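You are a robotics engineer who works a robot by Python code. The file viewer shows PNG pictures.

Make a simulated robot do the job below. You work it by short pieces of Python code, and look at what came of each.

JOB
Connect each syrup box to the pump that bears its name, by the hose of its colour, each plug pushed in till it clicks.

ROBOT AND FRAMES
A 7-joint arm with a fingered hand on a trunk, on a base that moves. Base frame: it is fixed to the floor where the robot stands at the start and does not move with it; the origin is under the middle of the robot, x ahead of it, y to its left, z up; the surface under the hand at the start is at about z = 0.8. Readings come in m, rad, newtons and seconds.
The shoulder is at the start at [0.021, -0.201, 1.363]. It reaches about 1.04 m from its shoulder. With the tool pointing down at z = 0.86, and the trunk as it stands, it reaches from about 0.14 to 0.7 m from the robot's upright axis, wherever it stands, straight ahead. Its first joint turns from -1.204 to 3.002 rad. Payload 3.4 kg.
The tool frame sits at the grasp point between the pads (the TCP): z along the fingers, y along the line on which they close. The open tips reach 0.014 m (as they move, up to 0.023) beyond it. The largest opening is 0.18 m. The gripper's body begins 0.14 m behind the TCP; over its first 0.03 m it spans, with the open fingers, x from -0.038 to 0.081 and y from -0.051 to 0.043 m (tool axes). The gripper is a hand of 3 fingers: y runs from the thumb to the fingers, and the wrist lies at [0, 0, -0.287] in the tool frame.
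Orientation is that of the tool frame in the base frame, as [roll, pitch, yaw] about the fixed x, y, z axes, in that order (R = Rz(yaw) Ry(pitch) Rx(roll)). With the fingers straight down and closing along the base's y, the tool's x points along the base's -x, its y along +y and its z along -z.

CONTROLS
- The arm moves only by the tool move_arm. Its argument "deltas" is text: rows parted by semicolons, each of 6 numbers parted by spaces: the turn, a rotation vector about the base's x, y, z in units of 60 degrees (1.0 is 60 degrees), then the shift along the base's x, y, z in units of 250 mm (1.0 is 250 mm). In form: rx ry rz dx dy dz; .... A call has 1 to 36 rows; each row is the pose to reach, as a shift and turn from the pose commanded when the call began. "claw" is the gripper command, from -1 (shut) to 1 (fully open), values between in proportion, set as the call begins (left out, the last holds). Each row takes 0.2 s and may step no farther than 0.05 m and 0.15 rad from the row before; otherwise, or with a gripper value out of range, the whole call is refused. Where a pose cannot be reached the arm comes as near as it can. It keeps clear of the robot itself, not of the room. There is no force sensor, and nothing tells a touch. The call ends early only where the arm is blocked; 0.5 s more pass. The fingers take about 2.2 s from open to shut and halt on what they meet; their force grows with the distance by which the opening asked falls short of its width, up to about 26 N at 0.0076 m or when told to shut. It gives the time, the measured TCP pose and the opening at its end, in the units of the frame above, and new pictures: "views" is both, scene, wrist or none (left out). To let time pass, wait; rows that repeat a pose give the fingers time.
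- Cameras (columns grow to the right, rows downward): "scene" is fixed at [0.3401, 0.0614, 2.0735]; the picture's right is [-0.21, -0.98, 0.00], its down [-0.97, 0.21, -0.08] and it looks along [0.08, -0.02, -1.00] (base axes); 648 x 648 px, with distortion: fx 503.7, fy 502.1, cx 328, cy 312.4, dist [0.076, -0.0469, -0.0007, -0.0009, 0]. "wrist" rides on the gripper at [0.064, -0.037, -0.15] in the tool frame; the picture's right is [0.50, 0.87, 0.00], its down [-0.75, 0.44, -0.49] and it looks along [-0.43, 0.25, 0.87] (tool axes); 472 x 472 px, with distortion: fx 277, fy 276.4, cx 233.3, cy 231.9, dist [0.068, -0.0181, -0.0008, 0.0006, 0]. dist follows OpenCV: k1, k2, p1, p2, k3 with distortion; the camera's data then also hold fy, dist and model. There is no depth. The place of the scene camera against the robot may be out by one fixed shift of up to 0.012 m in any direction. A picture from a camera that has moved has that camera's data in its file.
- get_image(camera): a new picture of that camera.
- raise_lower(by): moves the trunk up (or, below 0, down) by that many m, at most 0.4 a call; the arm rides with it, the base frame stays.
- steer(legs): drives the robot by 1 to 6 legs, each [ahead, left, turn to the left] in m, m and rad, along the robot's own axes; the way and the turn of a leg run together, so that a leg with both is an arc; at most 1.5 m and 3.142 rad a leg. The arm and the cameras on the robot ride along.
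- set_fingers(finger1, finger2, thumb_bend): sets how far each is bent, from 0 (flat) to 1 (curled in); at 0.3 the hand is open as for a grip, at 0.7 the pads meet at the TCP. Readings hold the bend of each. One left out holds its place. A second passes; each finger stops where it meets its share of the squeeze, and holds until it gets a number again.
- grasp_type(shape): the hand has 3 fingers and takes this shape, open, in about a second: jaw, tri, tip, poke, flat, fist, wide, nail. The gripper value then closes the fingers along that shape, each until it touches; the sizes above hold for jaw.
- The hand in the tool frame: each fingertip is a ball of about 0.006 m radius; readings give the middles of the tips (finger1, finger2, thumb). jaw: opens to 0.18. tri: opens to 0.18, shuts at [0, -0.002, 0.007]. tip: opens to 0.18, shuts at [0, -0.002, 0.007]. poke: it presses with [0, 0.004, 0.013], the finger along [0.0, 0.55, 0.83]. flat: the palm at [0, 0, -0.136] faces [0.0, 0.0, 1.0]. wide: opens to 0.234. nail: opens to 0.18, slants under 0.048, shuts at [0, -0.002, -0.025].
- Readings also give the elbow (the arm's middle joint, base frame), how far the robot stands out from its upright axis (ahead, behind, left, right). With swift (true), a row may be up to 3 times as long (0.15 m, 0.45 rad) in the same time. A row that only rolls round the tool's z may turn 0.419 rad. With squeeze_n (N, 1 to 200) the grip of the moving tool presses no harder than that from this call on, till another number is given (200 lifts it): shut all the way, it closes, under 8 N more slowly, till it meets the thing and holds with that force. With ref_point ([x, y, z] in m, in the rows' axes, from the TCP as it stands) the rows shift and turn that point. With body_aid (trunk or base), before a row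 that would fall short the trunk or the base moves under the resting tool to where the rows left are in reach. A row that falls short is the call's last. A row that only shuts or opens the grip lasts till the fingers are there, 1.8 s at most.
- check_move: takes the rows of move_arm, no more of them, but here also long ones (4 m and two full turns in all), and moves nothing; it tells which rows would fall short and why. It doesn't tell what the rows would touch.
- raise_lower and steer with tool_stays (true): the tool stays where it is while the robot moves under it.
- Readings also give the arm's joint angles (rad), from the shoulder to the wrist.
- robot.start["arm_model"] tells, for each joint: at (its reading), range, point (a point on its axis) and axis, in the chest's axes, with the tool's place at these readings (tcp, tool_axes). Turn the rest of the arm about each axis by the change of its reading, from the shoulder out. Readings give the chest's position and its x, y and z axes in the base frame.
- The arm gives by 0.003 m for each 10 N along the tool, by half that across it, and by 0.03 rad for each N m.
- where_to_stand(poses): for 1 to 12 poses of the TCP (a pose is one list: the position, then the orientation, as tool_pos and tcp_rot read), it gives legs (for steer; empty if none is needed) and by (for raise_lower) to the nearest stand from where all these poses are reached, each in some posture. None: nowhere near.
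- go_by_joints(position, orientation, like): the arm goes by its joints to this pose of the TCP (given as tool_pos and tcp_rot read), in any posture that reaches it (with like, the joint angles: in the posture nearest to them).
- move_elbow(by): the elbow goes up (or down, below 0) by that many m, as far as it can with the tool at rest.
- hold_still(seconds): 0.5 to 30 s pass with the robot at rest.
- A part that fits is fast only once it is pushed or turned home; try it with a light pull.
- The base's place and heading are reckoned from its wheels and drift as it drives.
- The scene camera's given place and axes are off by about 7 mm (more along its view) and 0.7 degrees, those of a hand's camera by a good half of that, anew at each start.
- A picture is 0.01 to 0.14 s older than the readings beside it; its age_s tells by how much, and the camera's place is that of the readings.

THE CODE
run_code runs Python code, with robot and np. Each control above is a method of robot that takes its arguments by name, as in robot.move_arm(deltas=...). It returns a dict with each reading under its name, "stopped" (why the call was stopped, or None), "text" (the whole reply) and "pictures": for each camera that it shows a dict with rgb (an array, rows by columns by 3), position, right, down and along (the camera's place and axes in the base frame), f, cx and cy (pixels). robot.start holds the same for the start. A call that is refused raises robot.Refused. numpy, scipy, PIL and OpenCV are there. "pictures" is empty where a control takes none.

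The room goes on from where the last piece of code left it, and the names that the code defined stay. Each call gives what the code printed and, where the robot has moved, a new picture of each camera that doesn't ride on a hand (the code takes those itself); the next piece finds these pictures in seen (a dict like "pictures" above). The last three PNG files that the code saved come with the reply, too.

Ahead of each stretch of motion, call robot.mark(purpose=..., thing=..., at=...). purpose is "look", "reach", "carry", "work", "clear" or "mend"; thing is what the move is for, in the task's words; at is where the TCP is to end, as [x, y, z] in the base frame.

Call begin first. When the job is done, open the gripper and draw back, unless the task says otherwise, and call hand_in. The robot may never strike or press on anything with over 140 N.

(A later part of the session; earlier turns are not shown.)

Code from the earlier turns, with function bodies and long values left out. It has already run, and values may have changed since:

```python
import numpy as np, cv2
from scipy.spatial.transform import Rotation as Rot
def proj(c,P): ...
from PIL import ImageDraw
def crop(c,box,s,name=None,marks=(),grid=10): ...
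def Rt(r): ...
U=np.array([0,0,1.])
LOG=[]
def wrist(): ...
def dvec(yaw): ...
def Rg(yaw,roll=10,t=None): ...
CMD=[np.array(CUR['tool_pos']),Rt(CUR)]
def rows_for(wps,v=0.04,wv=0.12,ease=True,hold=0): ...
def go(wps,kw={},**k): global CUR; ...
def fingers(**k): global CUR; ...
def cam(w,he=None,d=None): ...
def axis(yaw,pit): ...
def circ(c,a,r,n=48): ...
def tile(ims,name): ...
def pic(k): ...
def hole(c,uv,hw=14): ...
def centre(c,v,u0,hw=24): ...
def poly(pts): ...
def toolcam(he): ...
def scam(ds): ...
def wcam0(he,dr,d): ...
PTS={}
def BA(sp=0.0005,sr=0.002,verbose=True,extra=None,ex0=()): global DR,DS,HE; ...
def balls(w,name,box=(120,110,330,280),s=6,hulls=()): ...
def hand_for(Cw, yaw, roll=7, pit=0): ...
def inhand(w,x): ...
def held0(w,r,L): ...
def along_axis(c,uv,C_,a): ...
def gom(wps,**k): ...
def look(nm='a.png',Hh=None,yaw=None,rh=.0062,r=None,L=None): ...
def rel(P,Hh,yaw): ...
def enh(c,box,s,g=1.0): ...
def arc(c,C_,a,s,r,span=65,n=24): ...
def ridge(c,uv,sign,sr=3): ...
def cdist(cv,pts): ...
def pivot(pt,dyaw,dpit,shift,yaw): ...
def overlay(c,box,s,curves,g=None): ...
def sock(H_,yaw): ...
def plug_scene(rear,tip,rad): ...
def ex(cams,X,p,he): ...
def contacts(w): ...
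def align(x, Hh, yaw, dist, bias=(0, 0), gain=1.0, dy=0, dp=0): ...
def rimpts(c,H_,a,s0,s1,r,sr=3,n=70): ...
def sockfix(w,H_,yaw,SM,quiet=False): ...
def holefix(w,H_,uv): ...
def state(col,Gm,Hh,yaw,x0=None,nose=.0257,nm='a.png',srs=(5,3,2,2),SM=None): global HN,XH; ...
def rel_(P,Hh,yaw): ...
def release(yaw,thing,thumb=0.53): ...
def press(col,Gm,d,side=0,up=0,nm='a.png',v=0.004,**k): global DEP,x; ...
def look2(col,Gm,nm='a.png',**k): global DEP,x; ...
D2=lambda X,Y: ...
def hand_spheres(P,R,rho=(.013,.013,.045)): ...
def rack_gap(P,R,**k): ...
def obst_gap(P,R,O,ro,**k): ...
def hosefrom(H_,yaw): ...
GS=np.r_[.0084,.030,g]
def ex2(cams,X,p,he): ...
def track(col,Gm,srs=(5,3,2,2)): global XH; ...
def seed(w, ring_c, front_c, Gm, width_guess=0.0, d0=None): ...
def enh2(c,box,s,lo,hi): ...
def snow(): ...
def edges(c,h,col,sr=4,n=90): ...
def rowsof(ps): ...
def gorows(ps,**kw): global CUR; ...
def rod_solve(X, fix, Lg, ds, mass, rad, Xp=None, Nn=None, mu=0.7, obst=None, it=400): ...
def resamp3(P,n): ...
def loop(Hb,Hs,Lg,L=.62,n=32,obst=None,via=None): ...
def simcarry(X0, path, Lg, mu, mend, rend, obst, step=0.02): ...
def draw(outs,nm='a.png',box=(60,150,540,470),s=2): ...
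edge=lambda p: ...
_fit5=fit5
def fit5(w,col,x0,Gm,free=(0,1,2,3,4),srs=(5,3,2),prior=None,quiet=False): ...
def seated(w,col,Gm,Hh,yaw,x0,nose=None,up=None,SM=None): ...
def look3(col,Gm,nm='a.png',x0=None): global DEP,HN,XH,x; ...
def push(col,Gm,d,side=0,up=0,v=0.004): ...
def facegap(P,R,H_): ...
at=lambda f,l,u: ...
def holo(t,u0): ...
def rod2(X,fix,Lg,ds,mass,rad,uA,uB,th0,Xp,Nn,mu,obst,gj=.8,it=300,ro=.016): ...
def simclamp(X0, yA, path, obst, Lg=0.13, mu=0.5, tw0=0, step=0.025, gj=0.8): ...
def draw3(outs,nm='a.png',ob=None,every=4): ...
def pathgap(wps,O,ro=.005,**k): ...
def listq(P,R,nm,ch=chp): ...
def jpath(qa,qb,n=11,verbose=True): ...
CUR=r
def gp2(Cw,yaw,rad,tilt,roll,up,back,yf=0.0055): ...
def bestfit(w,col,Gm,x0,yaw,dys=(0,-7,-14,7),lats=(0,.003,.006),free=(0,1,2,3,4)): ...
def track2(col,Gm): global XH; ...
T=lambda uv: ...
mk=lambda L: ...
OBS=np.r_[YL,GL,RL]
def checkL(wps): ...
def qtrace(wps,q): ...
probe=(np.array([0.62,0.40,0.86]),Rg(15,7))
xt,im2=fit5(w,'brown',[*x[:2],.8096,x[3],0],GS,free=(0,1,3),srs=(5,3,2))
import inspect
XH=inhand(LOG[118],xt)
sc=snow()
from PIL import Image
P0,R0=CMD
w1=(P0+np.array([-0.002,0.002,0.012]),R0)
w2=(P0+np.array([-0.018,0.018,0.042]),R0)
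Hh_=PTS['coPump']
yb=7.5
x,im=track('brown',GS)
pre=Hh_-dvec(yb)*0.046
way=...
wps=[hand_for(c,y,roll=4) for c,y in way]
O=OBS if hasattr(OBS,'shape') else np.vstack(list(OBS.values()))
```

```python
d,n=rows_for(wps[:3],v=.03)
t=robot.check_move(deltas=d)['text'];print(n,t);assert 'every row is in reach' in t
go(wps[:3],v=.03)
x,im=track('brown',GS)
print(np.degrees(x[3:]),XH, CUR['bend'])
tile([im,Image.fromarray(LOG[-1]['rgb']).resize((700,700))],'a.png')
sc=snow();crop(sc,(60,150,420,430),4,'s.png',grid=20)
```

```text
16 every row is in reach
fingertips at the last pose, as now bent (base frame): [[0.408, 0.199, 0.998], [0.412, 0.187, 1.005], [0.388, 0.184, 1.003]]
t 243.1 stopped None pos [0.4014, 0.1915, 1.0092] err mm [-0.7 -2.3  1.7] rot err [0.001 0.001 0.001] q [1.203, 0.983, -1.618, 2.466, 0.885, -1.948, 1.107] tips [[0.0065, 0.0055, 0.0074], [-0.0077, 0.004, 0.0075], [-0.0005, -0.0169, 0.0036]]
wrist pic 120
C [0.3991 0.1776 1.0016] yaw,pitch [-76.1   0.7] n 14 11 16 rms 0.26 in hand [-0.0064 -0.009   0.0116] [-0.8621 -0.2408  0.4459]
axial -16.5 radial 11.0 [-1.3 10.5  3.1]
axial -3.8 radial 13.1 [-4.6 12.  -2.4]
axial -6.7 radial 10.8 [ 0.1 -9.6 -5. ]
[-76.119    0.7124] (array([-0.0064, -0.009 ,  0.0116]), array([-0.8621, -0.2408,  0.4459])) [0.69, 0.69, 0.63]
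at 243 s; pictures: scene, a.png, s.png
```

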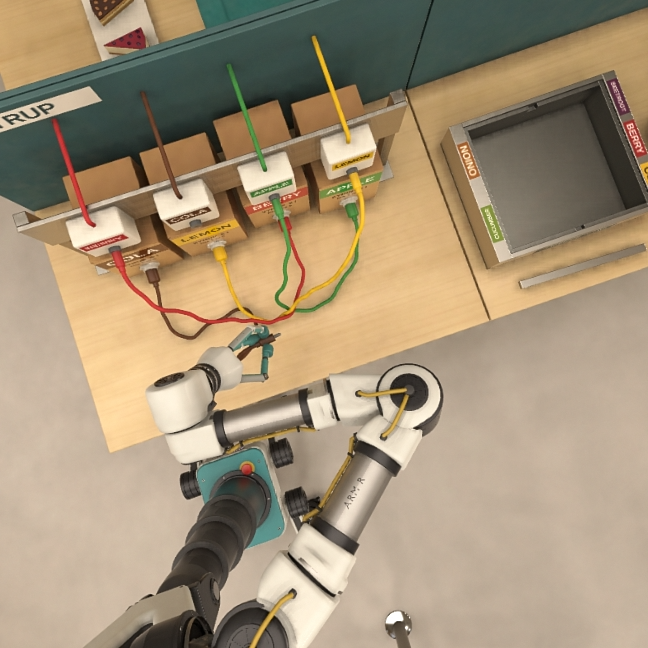

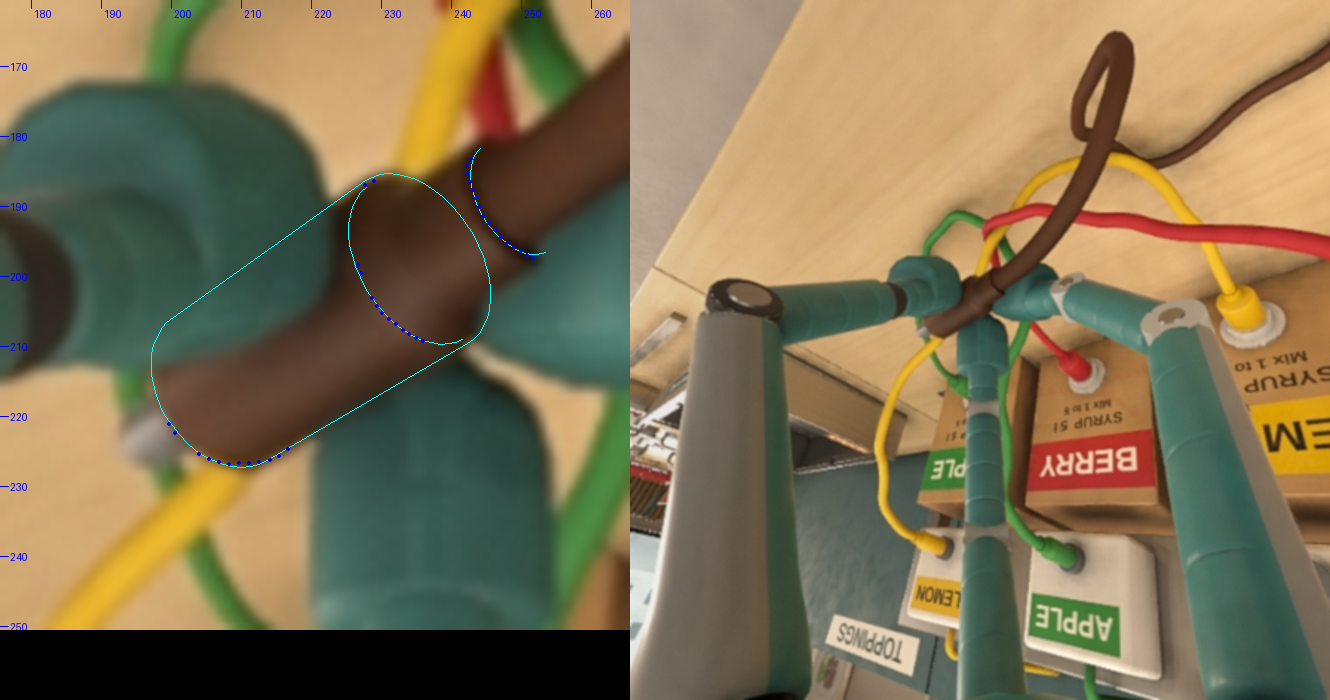

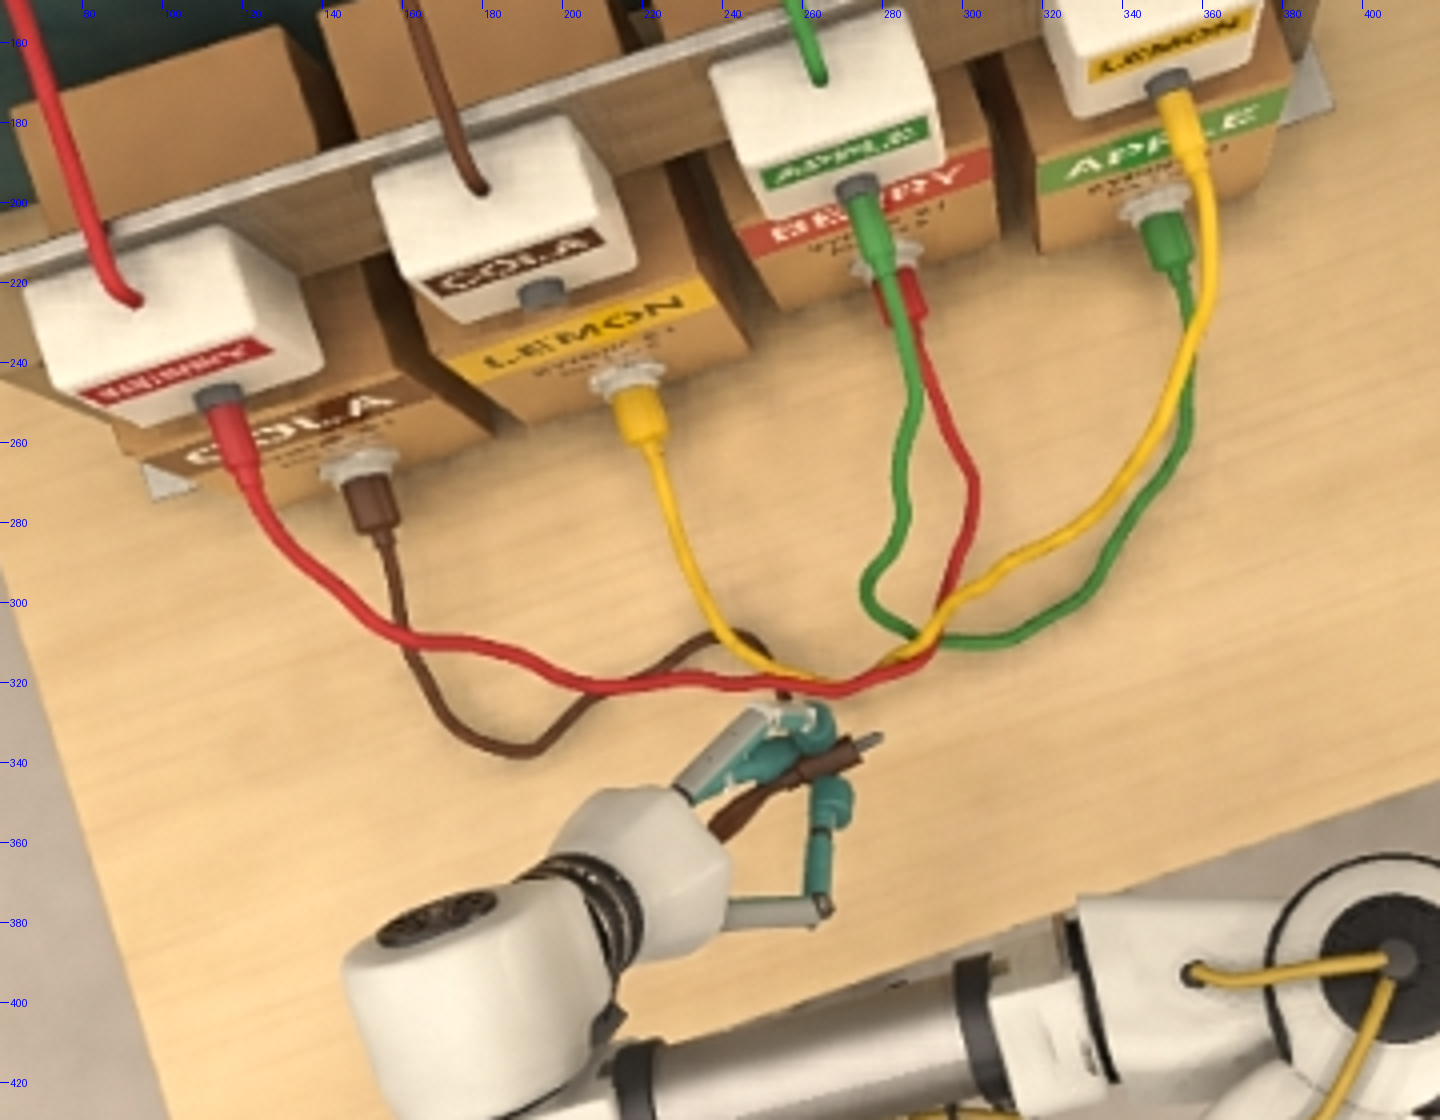

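```python
ch_,ah_=XH
wps=[hand_for(c,y,roll=4) for c,y in way[3:]]
d,n=rows_for(wps,v=.03)
t=robot.check_move(deltas=d)['text'];print(n,t);assert 'every row is in reach' in t
print(checkL(wps+[probe]))
go(wps,v=.03)
x=state('brown',GS,Hh_,yb,nose=.026)
contacts(LOG[-1]);print(CUR['bend'])
xf,imf=_fit5(LOG[-1],'brown',x,GS,srs=(3,2,1.5));print('free',rel(xf[:3],HN,yb),np.degrees(xf[3:]),np.linalg.norm(xf[:3]-cam(LOG[-1])['position']))
print(HN-Hh_)
sc=snow();crop(sc,(60,150,420,430),4,'s.png',grid=20)
```

```text
15 every row is in reach
fingertips at the last pose, as now bent (base frame): [[0.593, 0.273, 1.049], [0.605, 0.275, 1.056], [0.605, 0.253, 1.054]]
every row is in reach
t 246.5 stopped None pos [0.5983, 0.2674, 1.0589] err mm [ 1.4 -0.   0.3] rot err [-0.001 -0.004  0.001] q [1.375, 1.077, -1.534, 2.061, 1.103, -1.1, -0.731] tips [[0.0065, 0.0055, 0.0074], [-0.0077, 0.004, 0.0075], [-0.0005, -0.0169, 0.0036]]
wrist pic 121
C [0.6117 0.2638 1.0512] yaw,pitch [ 7.8 -0.2] n 20 14 16 rms 0.26 in hand [-0.0064 -0.0088  0.0116] [-0.86   -0.2362  0.4524]
socket shift [0.1 0.4 0.5] n 64 rms 0.52
  centre [-44.7  -0.5  -0.2] nose [-18.7  -0.3  -0.2] dyaw,pitch 0.3 -0.2 lag [-1.4  0.2 -0.3]
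axial -16.4 radial 11.0 [-1.2 10.4  3.2]
axial -3.8 radial 13.0 [-4.6 11.9 -2.4]
axial -6.8 radial 10.9 [ 0.  -9.7 -5. ]
[0.69, 0.69, 0.63]
C [0.6141 0.2653 1.0492] yaw,pitch [7.3 1.1] n 22 14 16 rms 0.24 in hand [-0.0078 -0.0083  0.0147] [-0.8684 -0.2442  0.4315]
free [-42.2   0.8  -2.1] [7.2837 1.088 ] 0.18549866439672322
[0.0001 0.0004 0.0005]
at 246 s; pictures: scene, a.png, s.png
```

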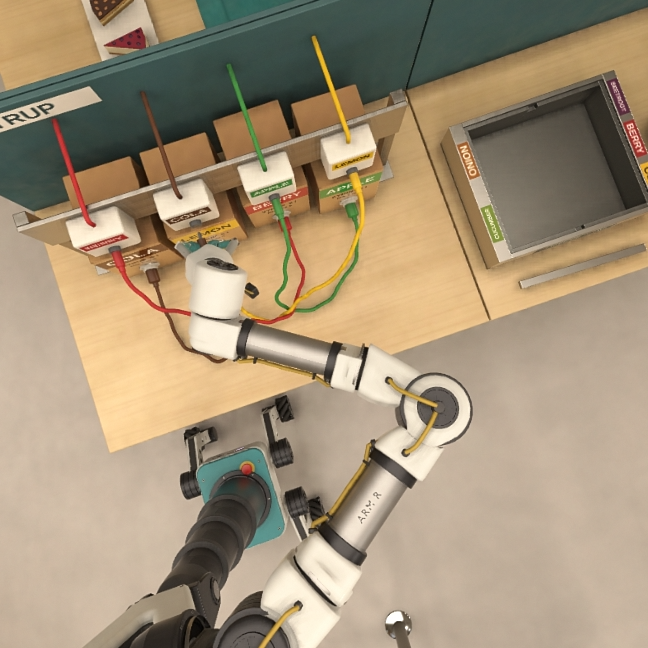

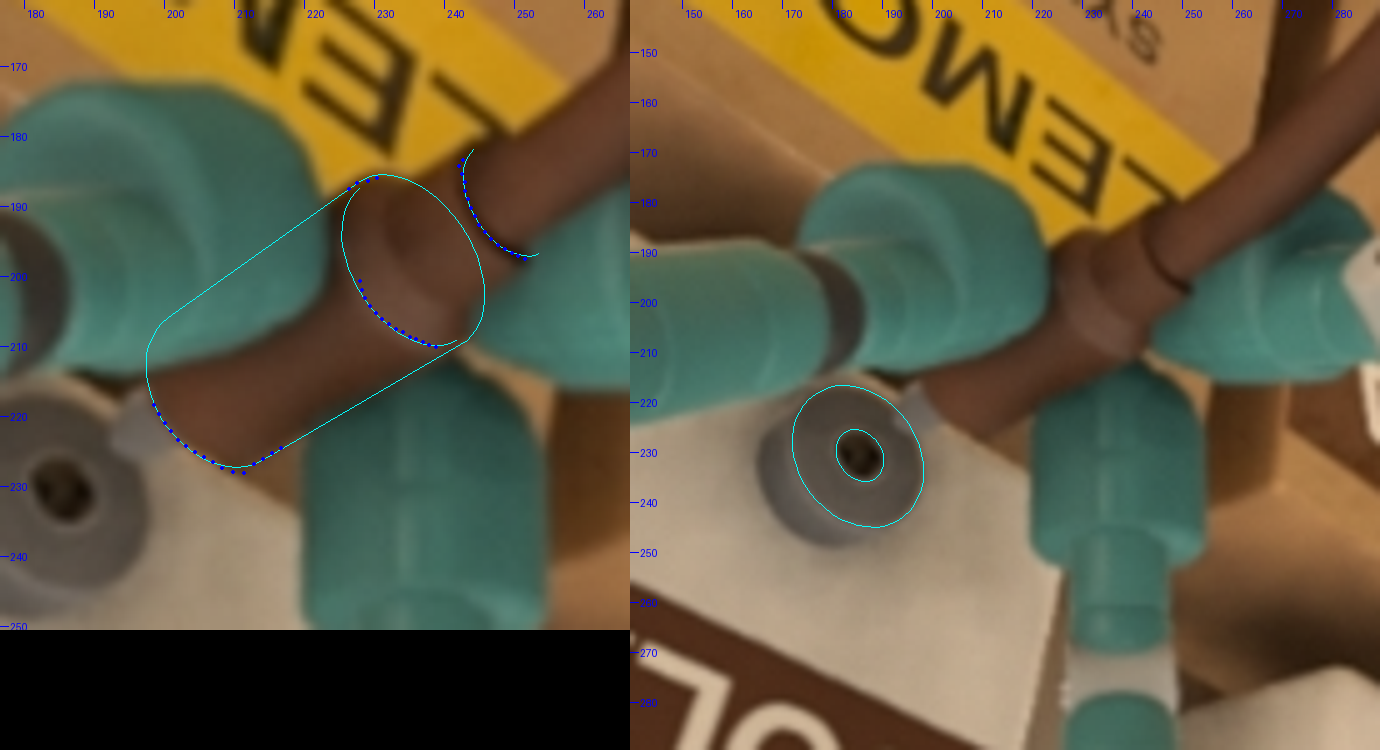

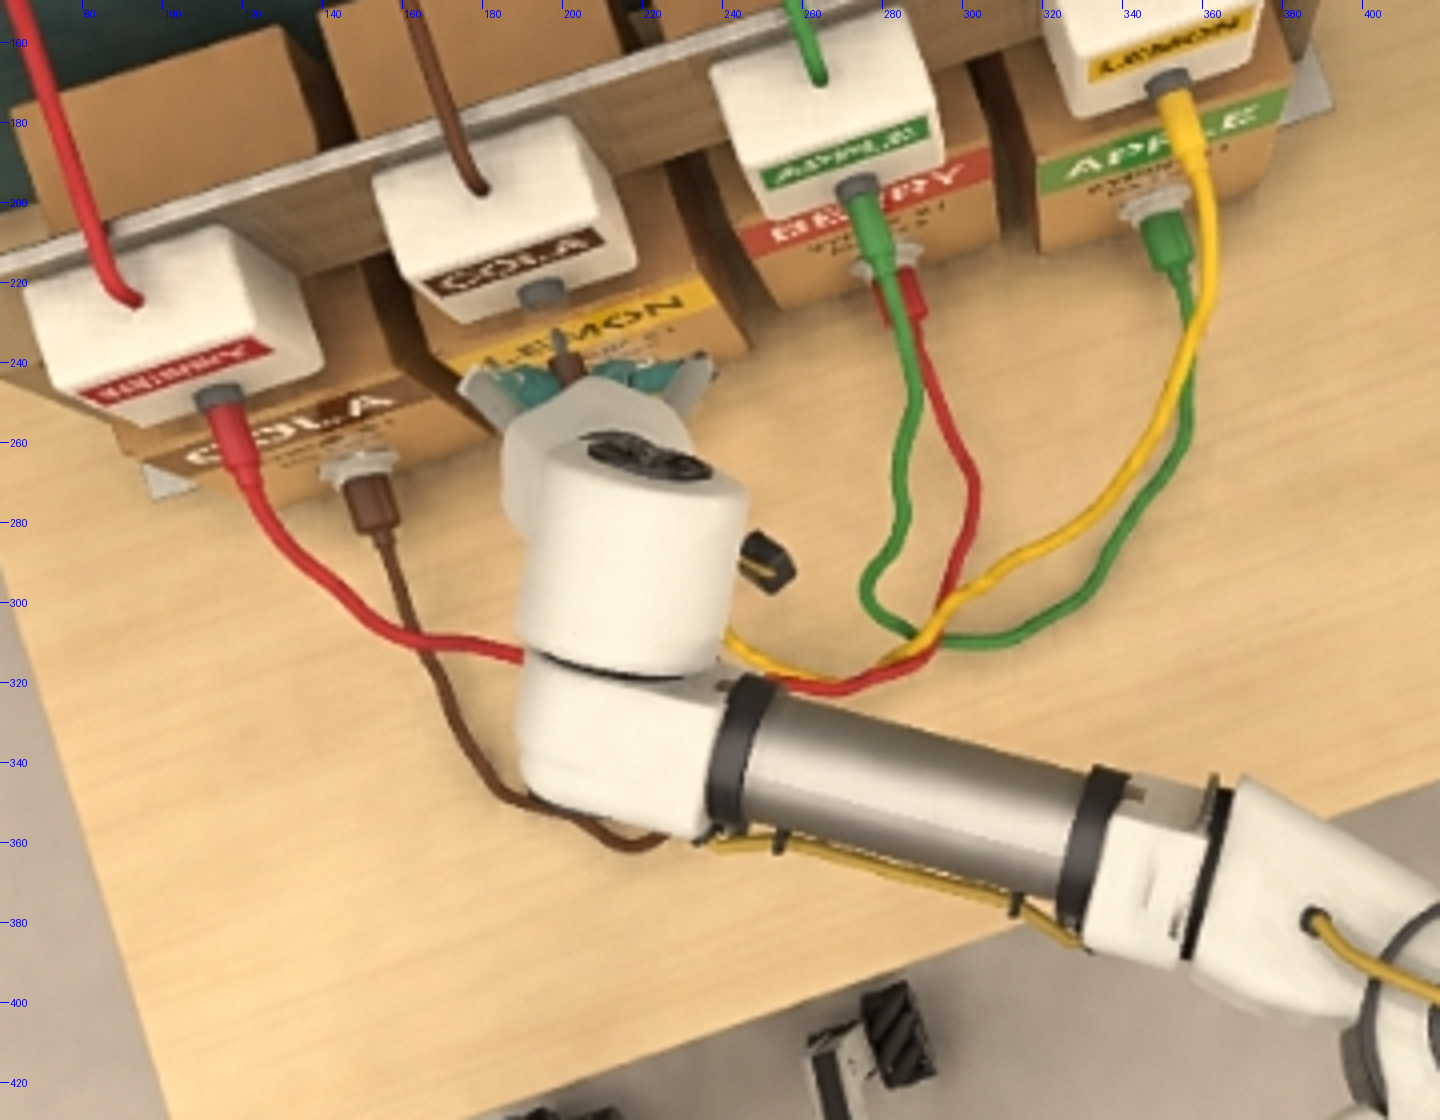

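```python
acc=np.mean([snow()['rgb'].astype(float) for _ in range(4)],0)
sc2=dict(sc);sc2['rgb']=acc.astype(np.uint8)
a=axis(x[3],x[4]);af=axis(xf[3],xf[4])
pts=np.array([HN,HN+dvec(yb)*0.012,x[:3]+a*0.026,x[:3]+a*0.013])
ptf=np.array([xf[:3]+af*0.026,xf[:3]+af*0.013])
uv=proj(sc2,pts);print(uv,proj(sc2,ptf))
im=crop(sc2,(180,210,220,250),24,marks=uv)
d=ImageDraw.Draw(im)
for c0,rr in ((HN,.0115),(x[:3]+a*GS[1],GS[0])):
    q=proj(sc2,circ(c0,dvec(yb),rr));d.line([((p[0]-179.5)*24,(p[1]-209.5)*24) for p in np.r_[q,q[:1]]],fill=(0,255,255))
im.save('a.png');print(GS)
```

```text
[[195.5196 225.2287]
 [193.6765 219.7714]
 [198.5689 233.7246]
 [200.5977 239.6322]] [[197.8821 232.914 ]
 [199.8825 238.8636]]
[ 0.0084  0.03   -0.0149  0.0079 -0.0274  0.0051]
at 246 s; pictures: a.png
```

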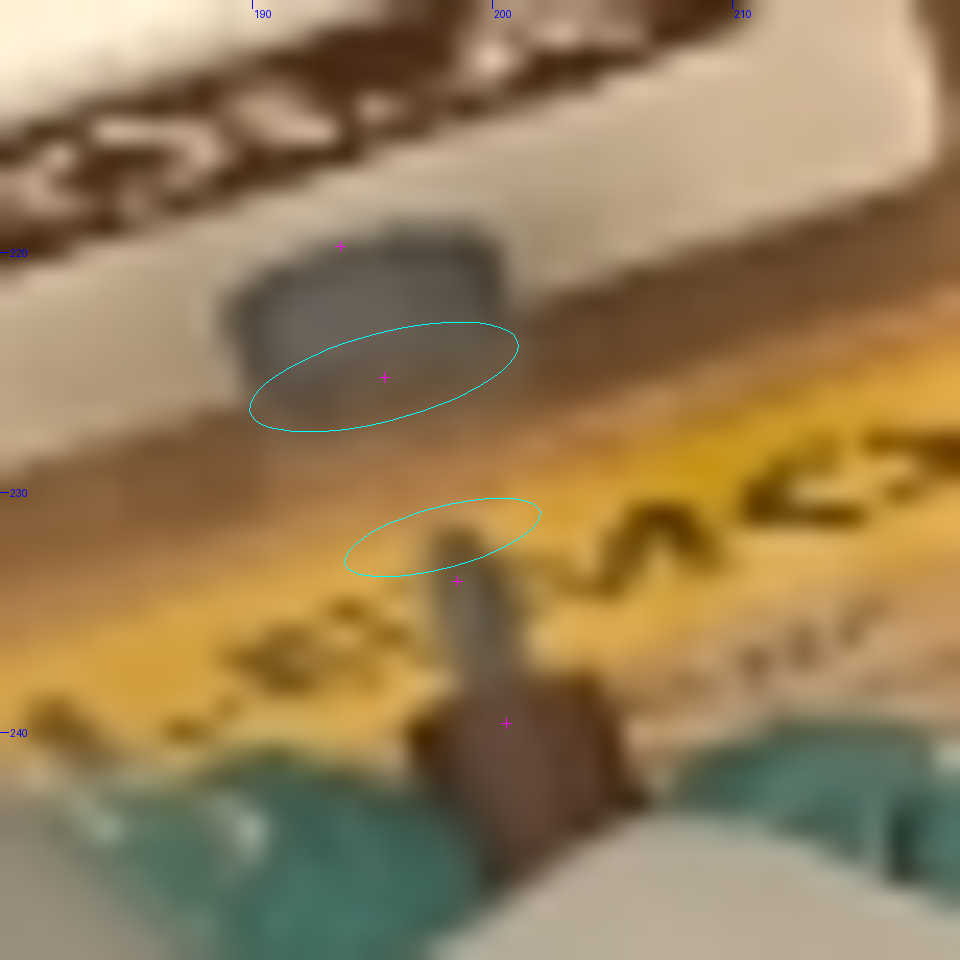

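```python
robot.mark(purpose='work',thing='brown small plug into the COLA pump',at=[float(v) for v in Hh_-dvec(yb)*0.028+U*0.008])
w1=align(x,HN,yb,0.038,bias=(0.0,0.0005),dp=-0.8,dy=-0.2)
w2=(w1[0]+dvec(yb)*0.012,w1[1])
print(rel(w1[0],CMD[0],yb),checkL([w1,w2]))
go([w1,w2],v=.005)
look3('brown',GS)
```

```text
[6.8 0.6 0.8] every row is in reach
t 247.9 stopped None pos [0.6154, 0.27, 1.0606] err mm [-0.1 -0.5  1.2] rot err [ 0.005 -0.005 -0.001] q [1.384, 1.038, -1.525, 2.0, 1.129, -1.105, -0.75] tips [[0.0065, 0.0055, 0.0074], [-0.0077, 0.004, 0.0075], [-0.0005, -0.0169, 0.0036]]
wrist pic 122
SEATED [-27.2   0.3   0.6] dyaw,pit -1.4 0.5 | free [-27.1   0.4   0.5] -1.1 0.7 | lag [ 0.1  0.5 -1.2] bend [0.69, 0.69, 0.63]
axial -17.4 radial 10.4 [-1.8 10.   2.3]
axial -4.6 radial 13.1 [-5.  11.7 -3.1]
axial -7.3 radial 11.5 [-0.1 -9.8 -5.9]
at 248 s; pictures: scene, a.png
```

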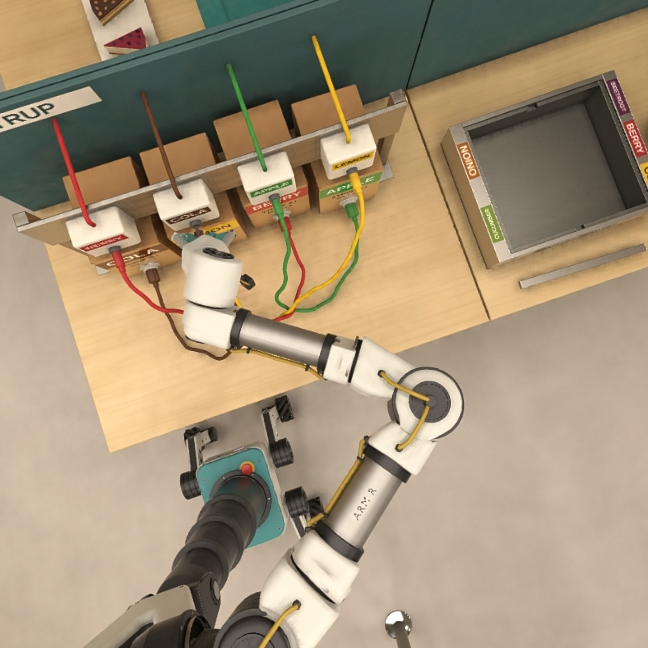

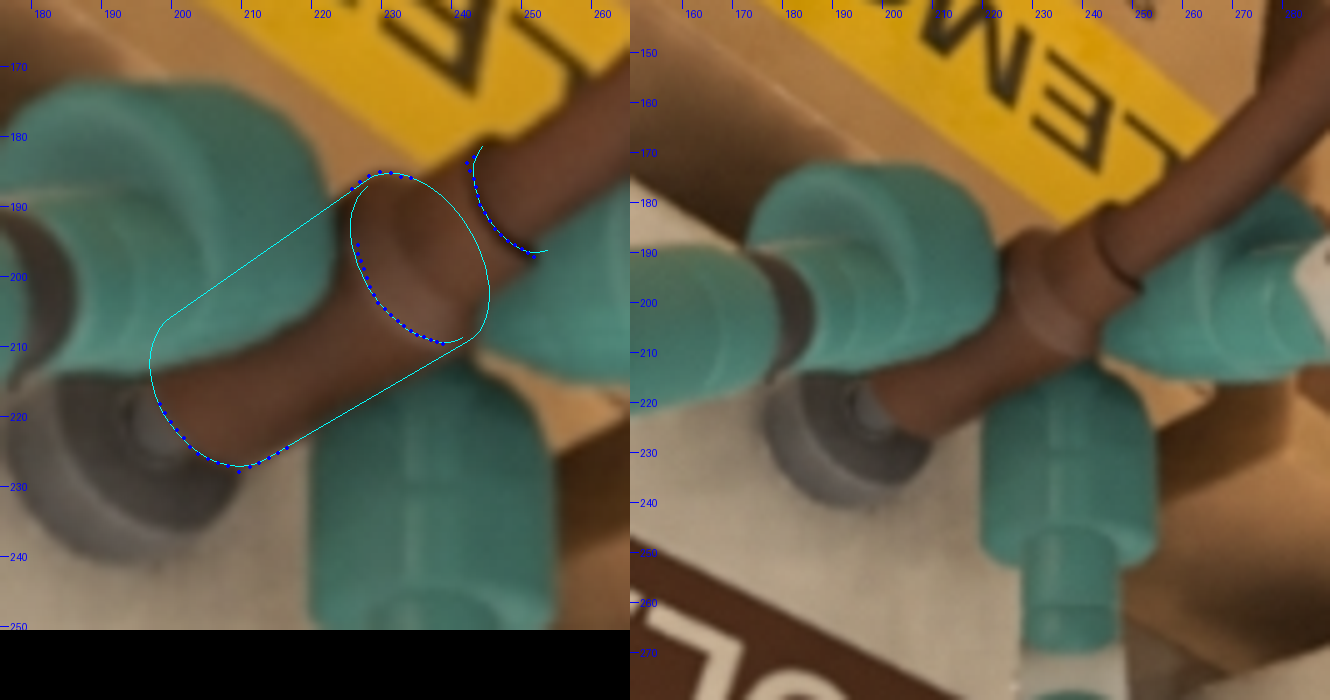

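```python
nose=x[:3]+axis(x[3],x[4])*0.026
w=pivot(nose,0.7,-0.7,[8.5,0,-0.2],yb)
go([w],v=.004,ease=False,hold=1)
look3('brown',GS)
```

```text
t 249.3 stopped None pos [0.6211, 0.2698, 1.0584] err mm [-2.9 -1.3 -1.3] rot err [-0.003 -0.001  0.   ] q [1.421, 1.016, -1.555, 1.957, 1.176, -1.103, -0.789] tips [[0.0072, 0.0062, 0.0076], [-0.0077, 0.0035, 0.0076], [-0.0005, -0.0169, 0.0036]]
wrist pic 123
SEATED [-20.3   0.    0.1] dyaw,pit -0.7 1.6 | free [-21.3  -0.3   0.9] -0.0 1.3 | lag [3.  0.9 1.3] bend [0.69, 0.69, 0.63]
axial -18.1 radial 10.9 [-2.  10.5  2.2]
axial -4.3 radial 12.7 [-4.7 11.3 -3.3]
axial -7.1 radial 11.6 [-0.  -9.8 -6.2]
at 249 s; pictures: scene, a.png
```

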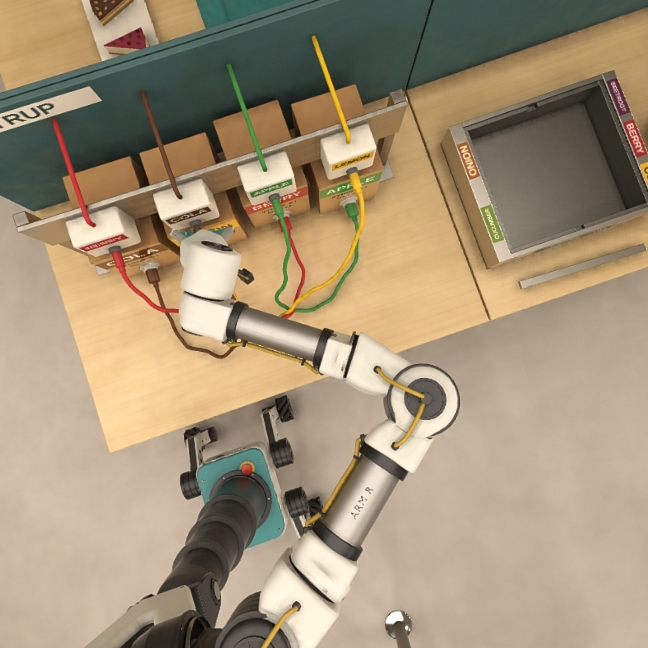

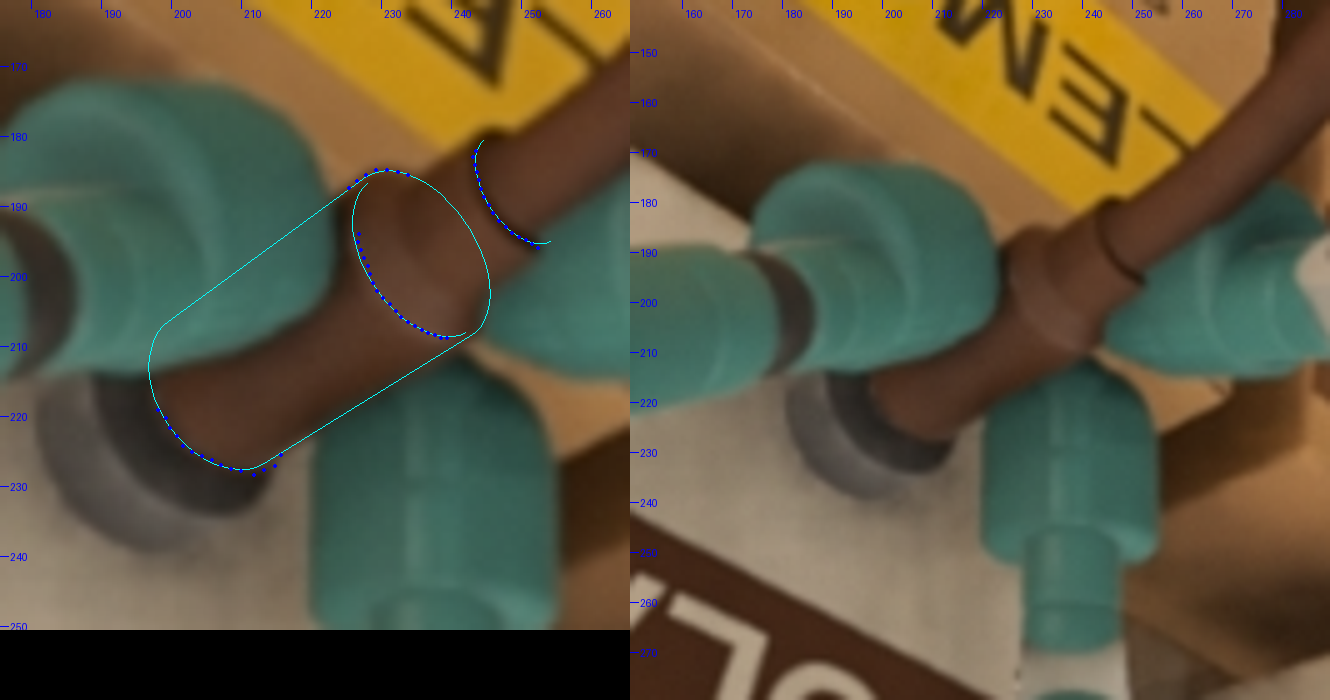

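```python
nose=HN.copy()
w=pivot(nose,0.2,-1.0,[8.5,0,0.0],yb)
go([w],v=.004,ease=False,hold=1)
look3('brown',GS)
```

```text
t 250.4 stopped None pos [0.6269, 0.2697, 1.0608] err mm [-5.7 -2.4  0.6] rot err [ 0.     0.005 -0.   ] q [1.429, 0.991, -1.548, 1.911, 1.218, -1.115, -0.822] tips [[0.0075, 0.0061, 0.0081], [-0.0077, 0.0035, 0.0076], [-0.0005, -0.0169, 0.0036]]
wrist pic 124
SEATED [-13.8   0.1  -0.6] dyaw,pit -0.9 3.1 | free [-15.8  -1.1   1.2] -0.6 1.9 | lag [ 6.   1.7 -0.6] bend [0.68, 0.69, 0.63]
axial -19.7 radial 9.7 [-2.6  9.3 -0.1]
axial -5.5 radial 12.8 [-5.1 10.3 -5.6]
axial -8.2 radial 13.8 [ -0.3 -10.8  -8.6]
at 251 s; pictures: scene, a.png
```

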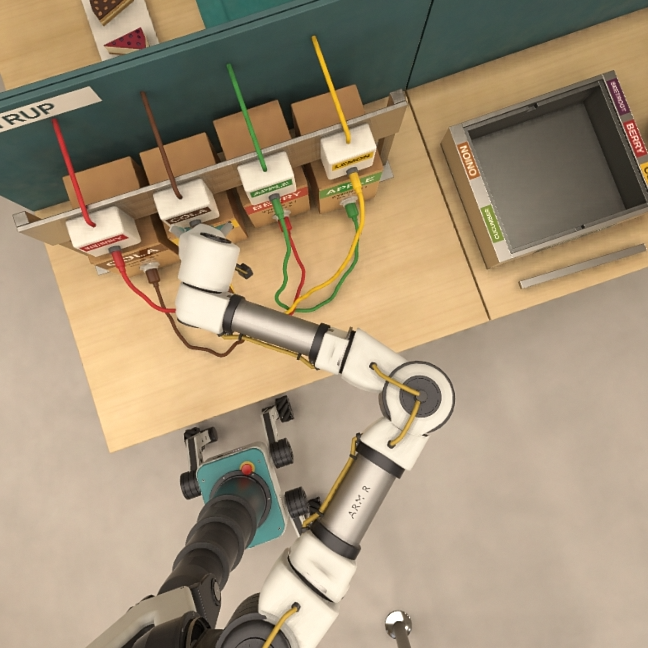

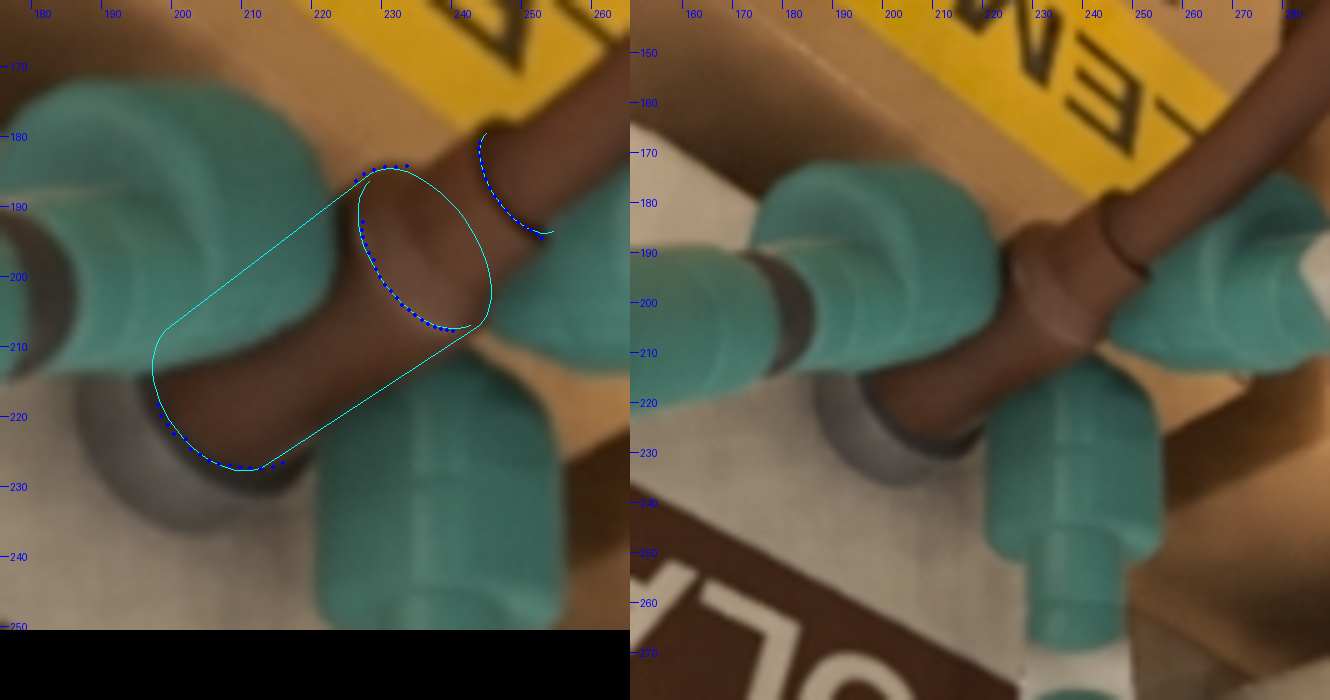

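```python
Pb=np.array(CUR['tool_pos'])
w=pivot(HN.copy(),0.0,-1.0,[2.5,-0.3,0.2],yb)
gorows([w]*3)
look3('brown',GS)
print('tcp moved',rel(np.array(CUR['tool_pos']),Pb,yb))
```

```text
t 251.2 stopped None pos [0.6286, 0.2706, 1.06] err mm [-6.7 -1.6 -0.8] bend [0.68, 0.69, 0.63] tips [[0.0075, 0.0061, 0.0081], [-0.0058, 0.0055, 0.0084], [-0.0005, -0.0169, 0.0036]]
wrist pic 125
SEATED [-13.6   0.1  -0.3] dyaw,pit -0.8 2.5 | free [-14.2  -0.2   0.2] -0.8 2.2 | lag [6.8 0.7 0.8] bend [0.68, 0.69, 0.63]
axial -18.0 radial 10.2 [-2.3  9.9  1.1]
axial -5.7 radial 13.4 [-4.5 12.3 -2.9]
axial -6.7 radial 12.7 [ -0.  -10.3  -7.3]
tcp moved [ 1.8  0.7 -0.8]
at 251 s; pictures: scene, a.png
```

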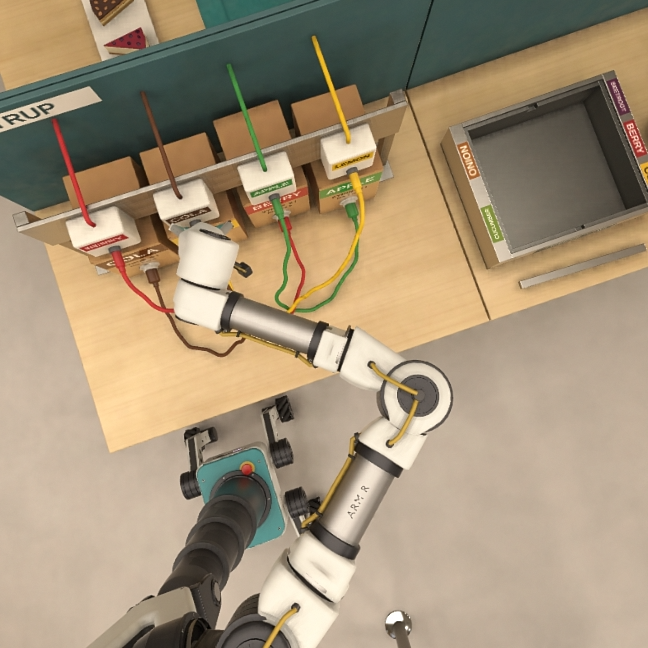

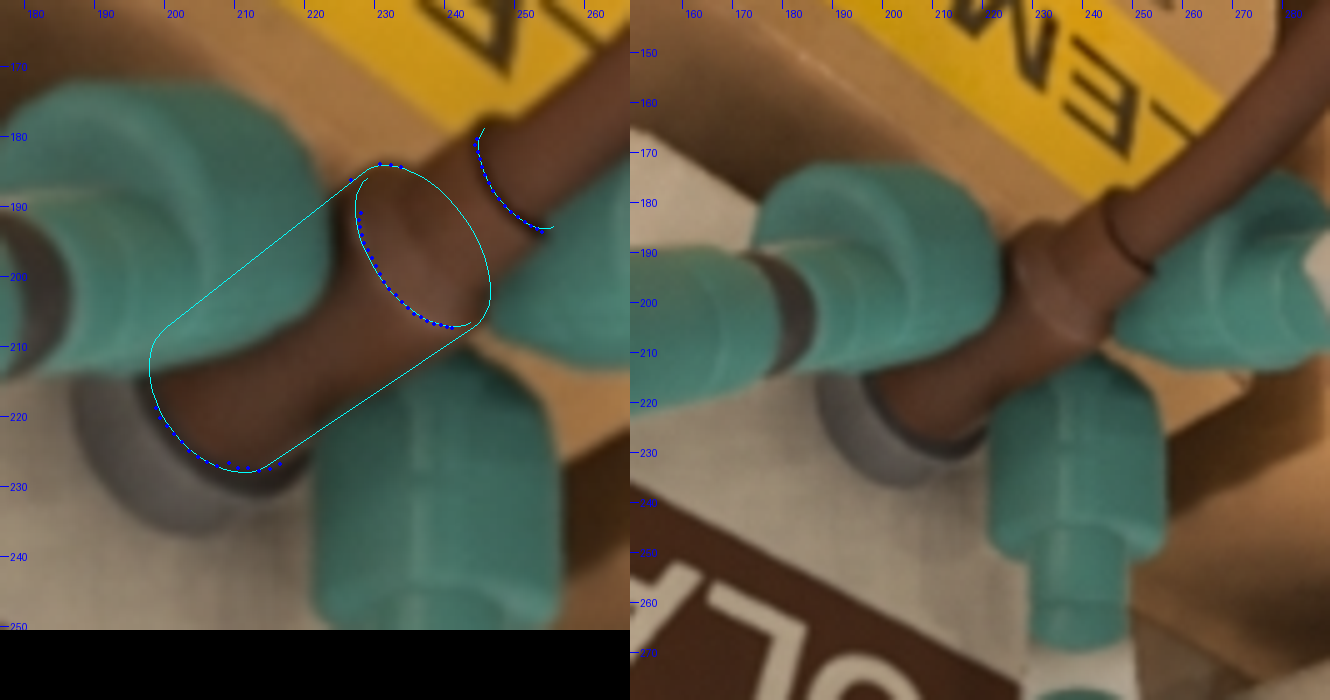

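```python
p1,R=CMD[0].copy(),CMD[1]
p2=p1-dvec(yb)*0.012-dvec(yb+90)*0.0005
gorows([(p1+(p2-p1)/3,R),(p1+(p2-p1)*2/3,R),(p2,R)])
look3('brown',GS)
```

```text
t 252.1 stopped None pos [0.6255, 0.2708, 1.0615] err mm [2.1 0.7 0.7] bend [0.69, 0.69, 0.63] tips [[0.0065, 0.0049, 0.008], [-0.0081, 0.0046, 0.0085], [-0.0005, -0.0169, 0.0036]]
wrist pic 126
SEATED [-13.6   0.1  -0.1] dyaw,pit -0.8 2.0 | free [-15.1  -0.7   1.3] -0.2 1.2 | lag [-2.1 -0.4 -0.7] bend [0.69, 0.69, 0.63]
axial -19.7 radial 9.3 [-2.6  8.9 -0.1]
axial -6.4 radial 13.8 [-5.2 12.  -4.5]
axial -9.6 radial 13.2 [ -0.5 -10.3  -8.2]
at 252 s; pictures: scene, a.png
```

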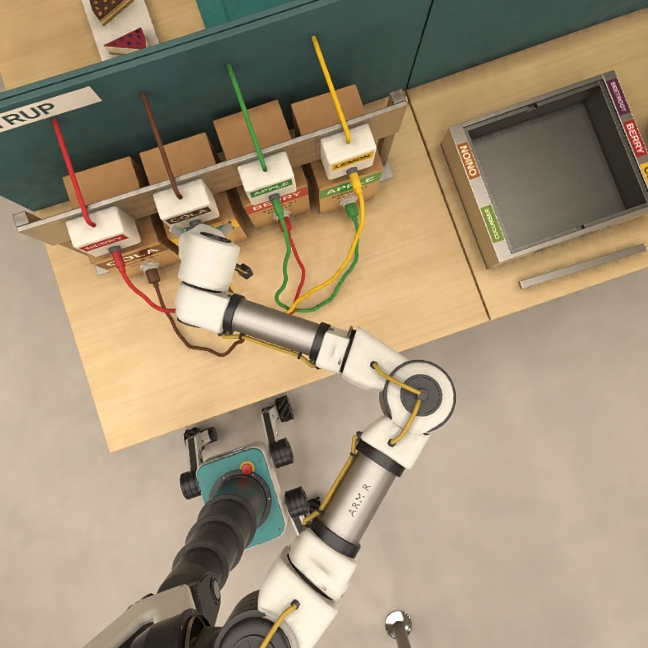

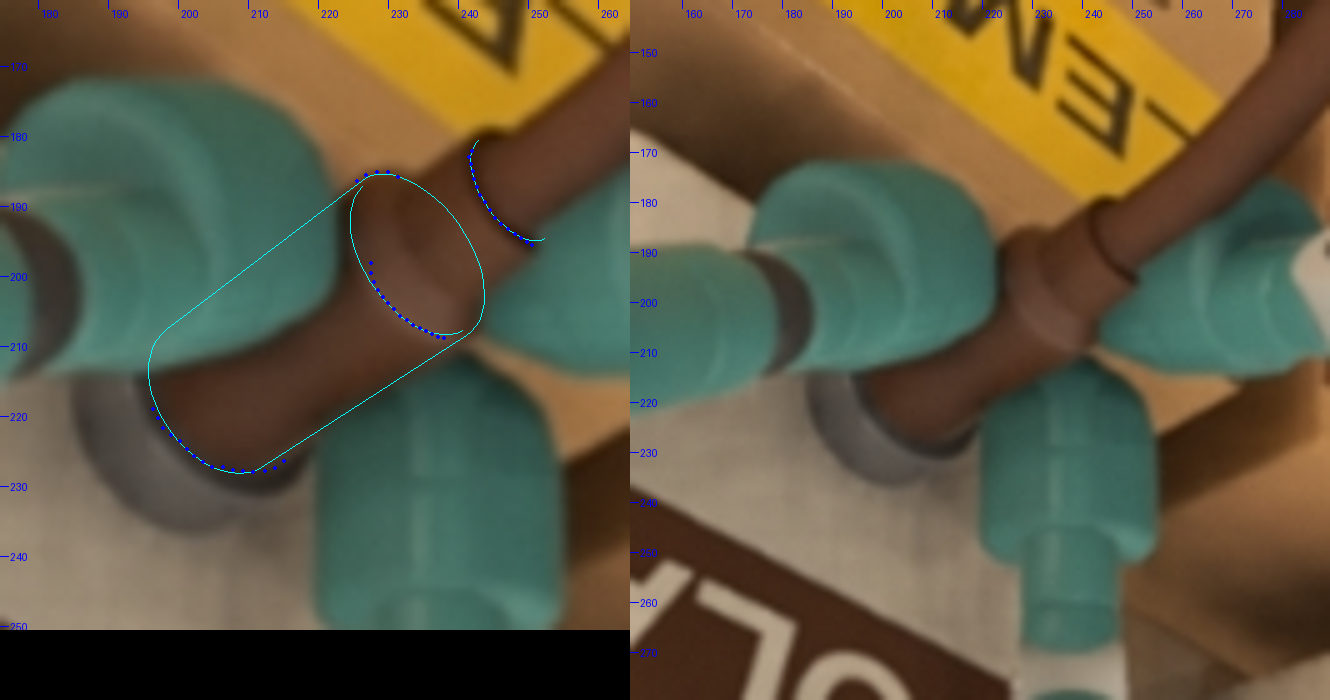

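```python
P0,R0=CMD[0].copy(),CMD[1]
l=dvec(yb+90);f=dvec(yb)
r1=[(P0+l*0.003+f*0.000+U*0.005,R0),(P0+l*0.006-f*0.03+U*0.05,R0)]
Rf=Rg(-5,4,t=20)
fin=(np.array([0.50,0.19,1.19]),Rf)
print(checkL(r1+[fin]));print(checkL(r1+[fin,probe]))
for p,R in r1+[fin]: print(p.round(3),rack_gap(p,R))
for nm,p in (('tcp',fin[0]),('palm',fin[0]-Rf[:,2]*.14),('wrist',fin[0]-Rf[:,2]*.287)): print(nm,p.round(3),proj(sc,p[None]))
print(CUR['elbow'],CUR['joint angles'])
```

```text
every row is in reach
every row is in reach
[0.623 0.273 1.066] (np.float64(0.0072), np.float64(0.2476))
[0.593 0.272 1.111] (np.float64(0.0373), np.float64(0.2926))
[0.5  0.19 1.19] (np.float64(0.1269), np.float64(0.3728))
tcp [0.5  0.19 1.19] [236.5998 281.5346]
palm [0.451 0.185 1.321] [230.4098 299.423 ]
wrist [0.401 0.18  1.459] [220.9388 326.6695]
[0.2525, -0.05, 1.3324] [1.429, 1.0, -1.541, 1.923, 1.225, -1.122, -0.817]
at 252 s; pictures: scene
```

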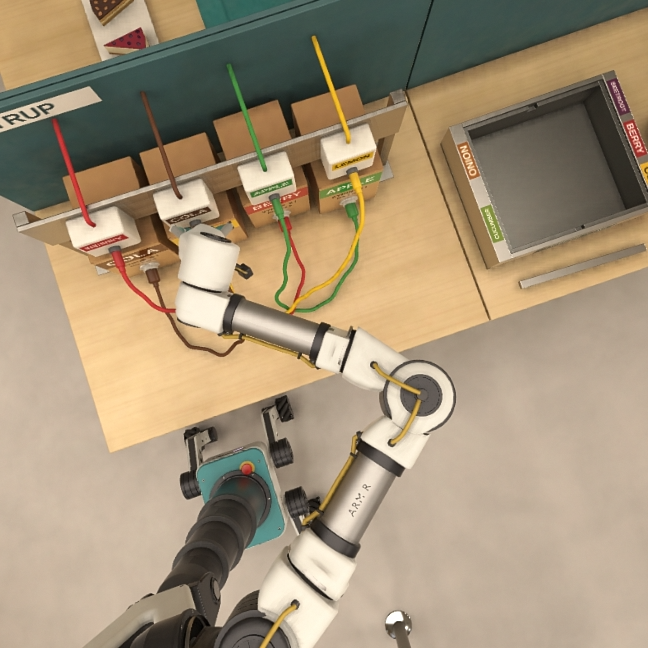

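```python
fin=(np.array([0.47,0.21,1.17]),Rg(0,4,t=18))
t=checkL(r1+[fin,probe]);print(t);assert 'every row is in reach' in t
robot.mark(purpose='clear',thing='brown small plug in the COLA pump',at=[float(v) for v in fin[0]])
fingers(finger1=0.67,finger2=0.672,thumb_bend=0.56)
print(Rt(CUR).round(2))
w=wrist();crop(cam(w),(150,140,290,280),5,'a.png')
```

```text
every row is in reach
t 253.5 None pos [0.6239, 0.2712, 1.0613] bend [0.67, 0.67, 0.56] w 0.0306 tips [[0.0112, 0.0079, 0.0073], [-0.0114, 0.0076, 0.0081], [-0.0007, -0.0377, 0.0071]]
[[-0.85 -0.37  0.37]
 [-0.3   0.93  0.23]
 [-0.43  0.09 -0.9 ]]
wrist pic 127
at 254 s; pictures: scene, a.png
```

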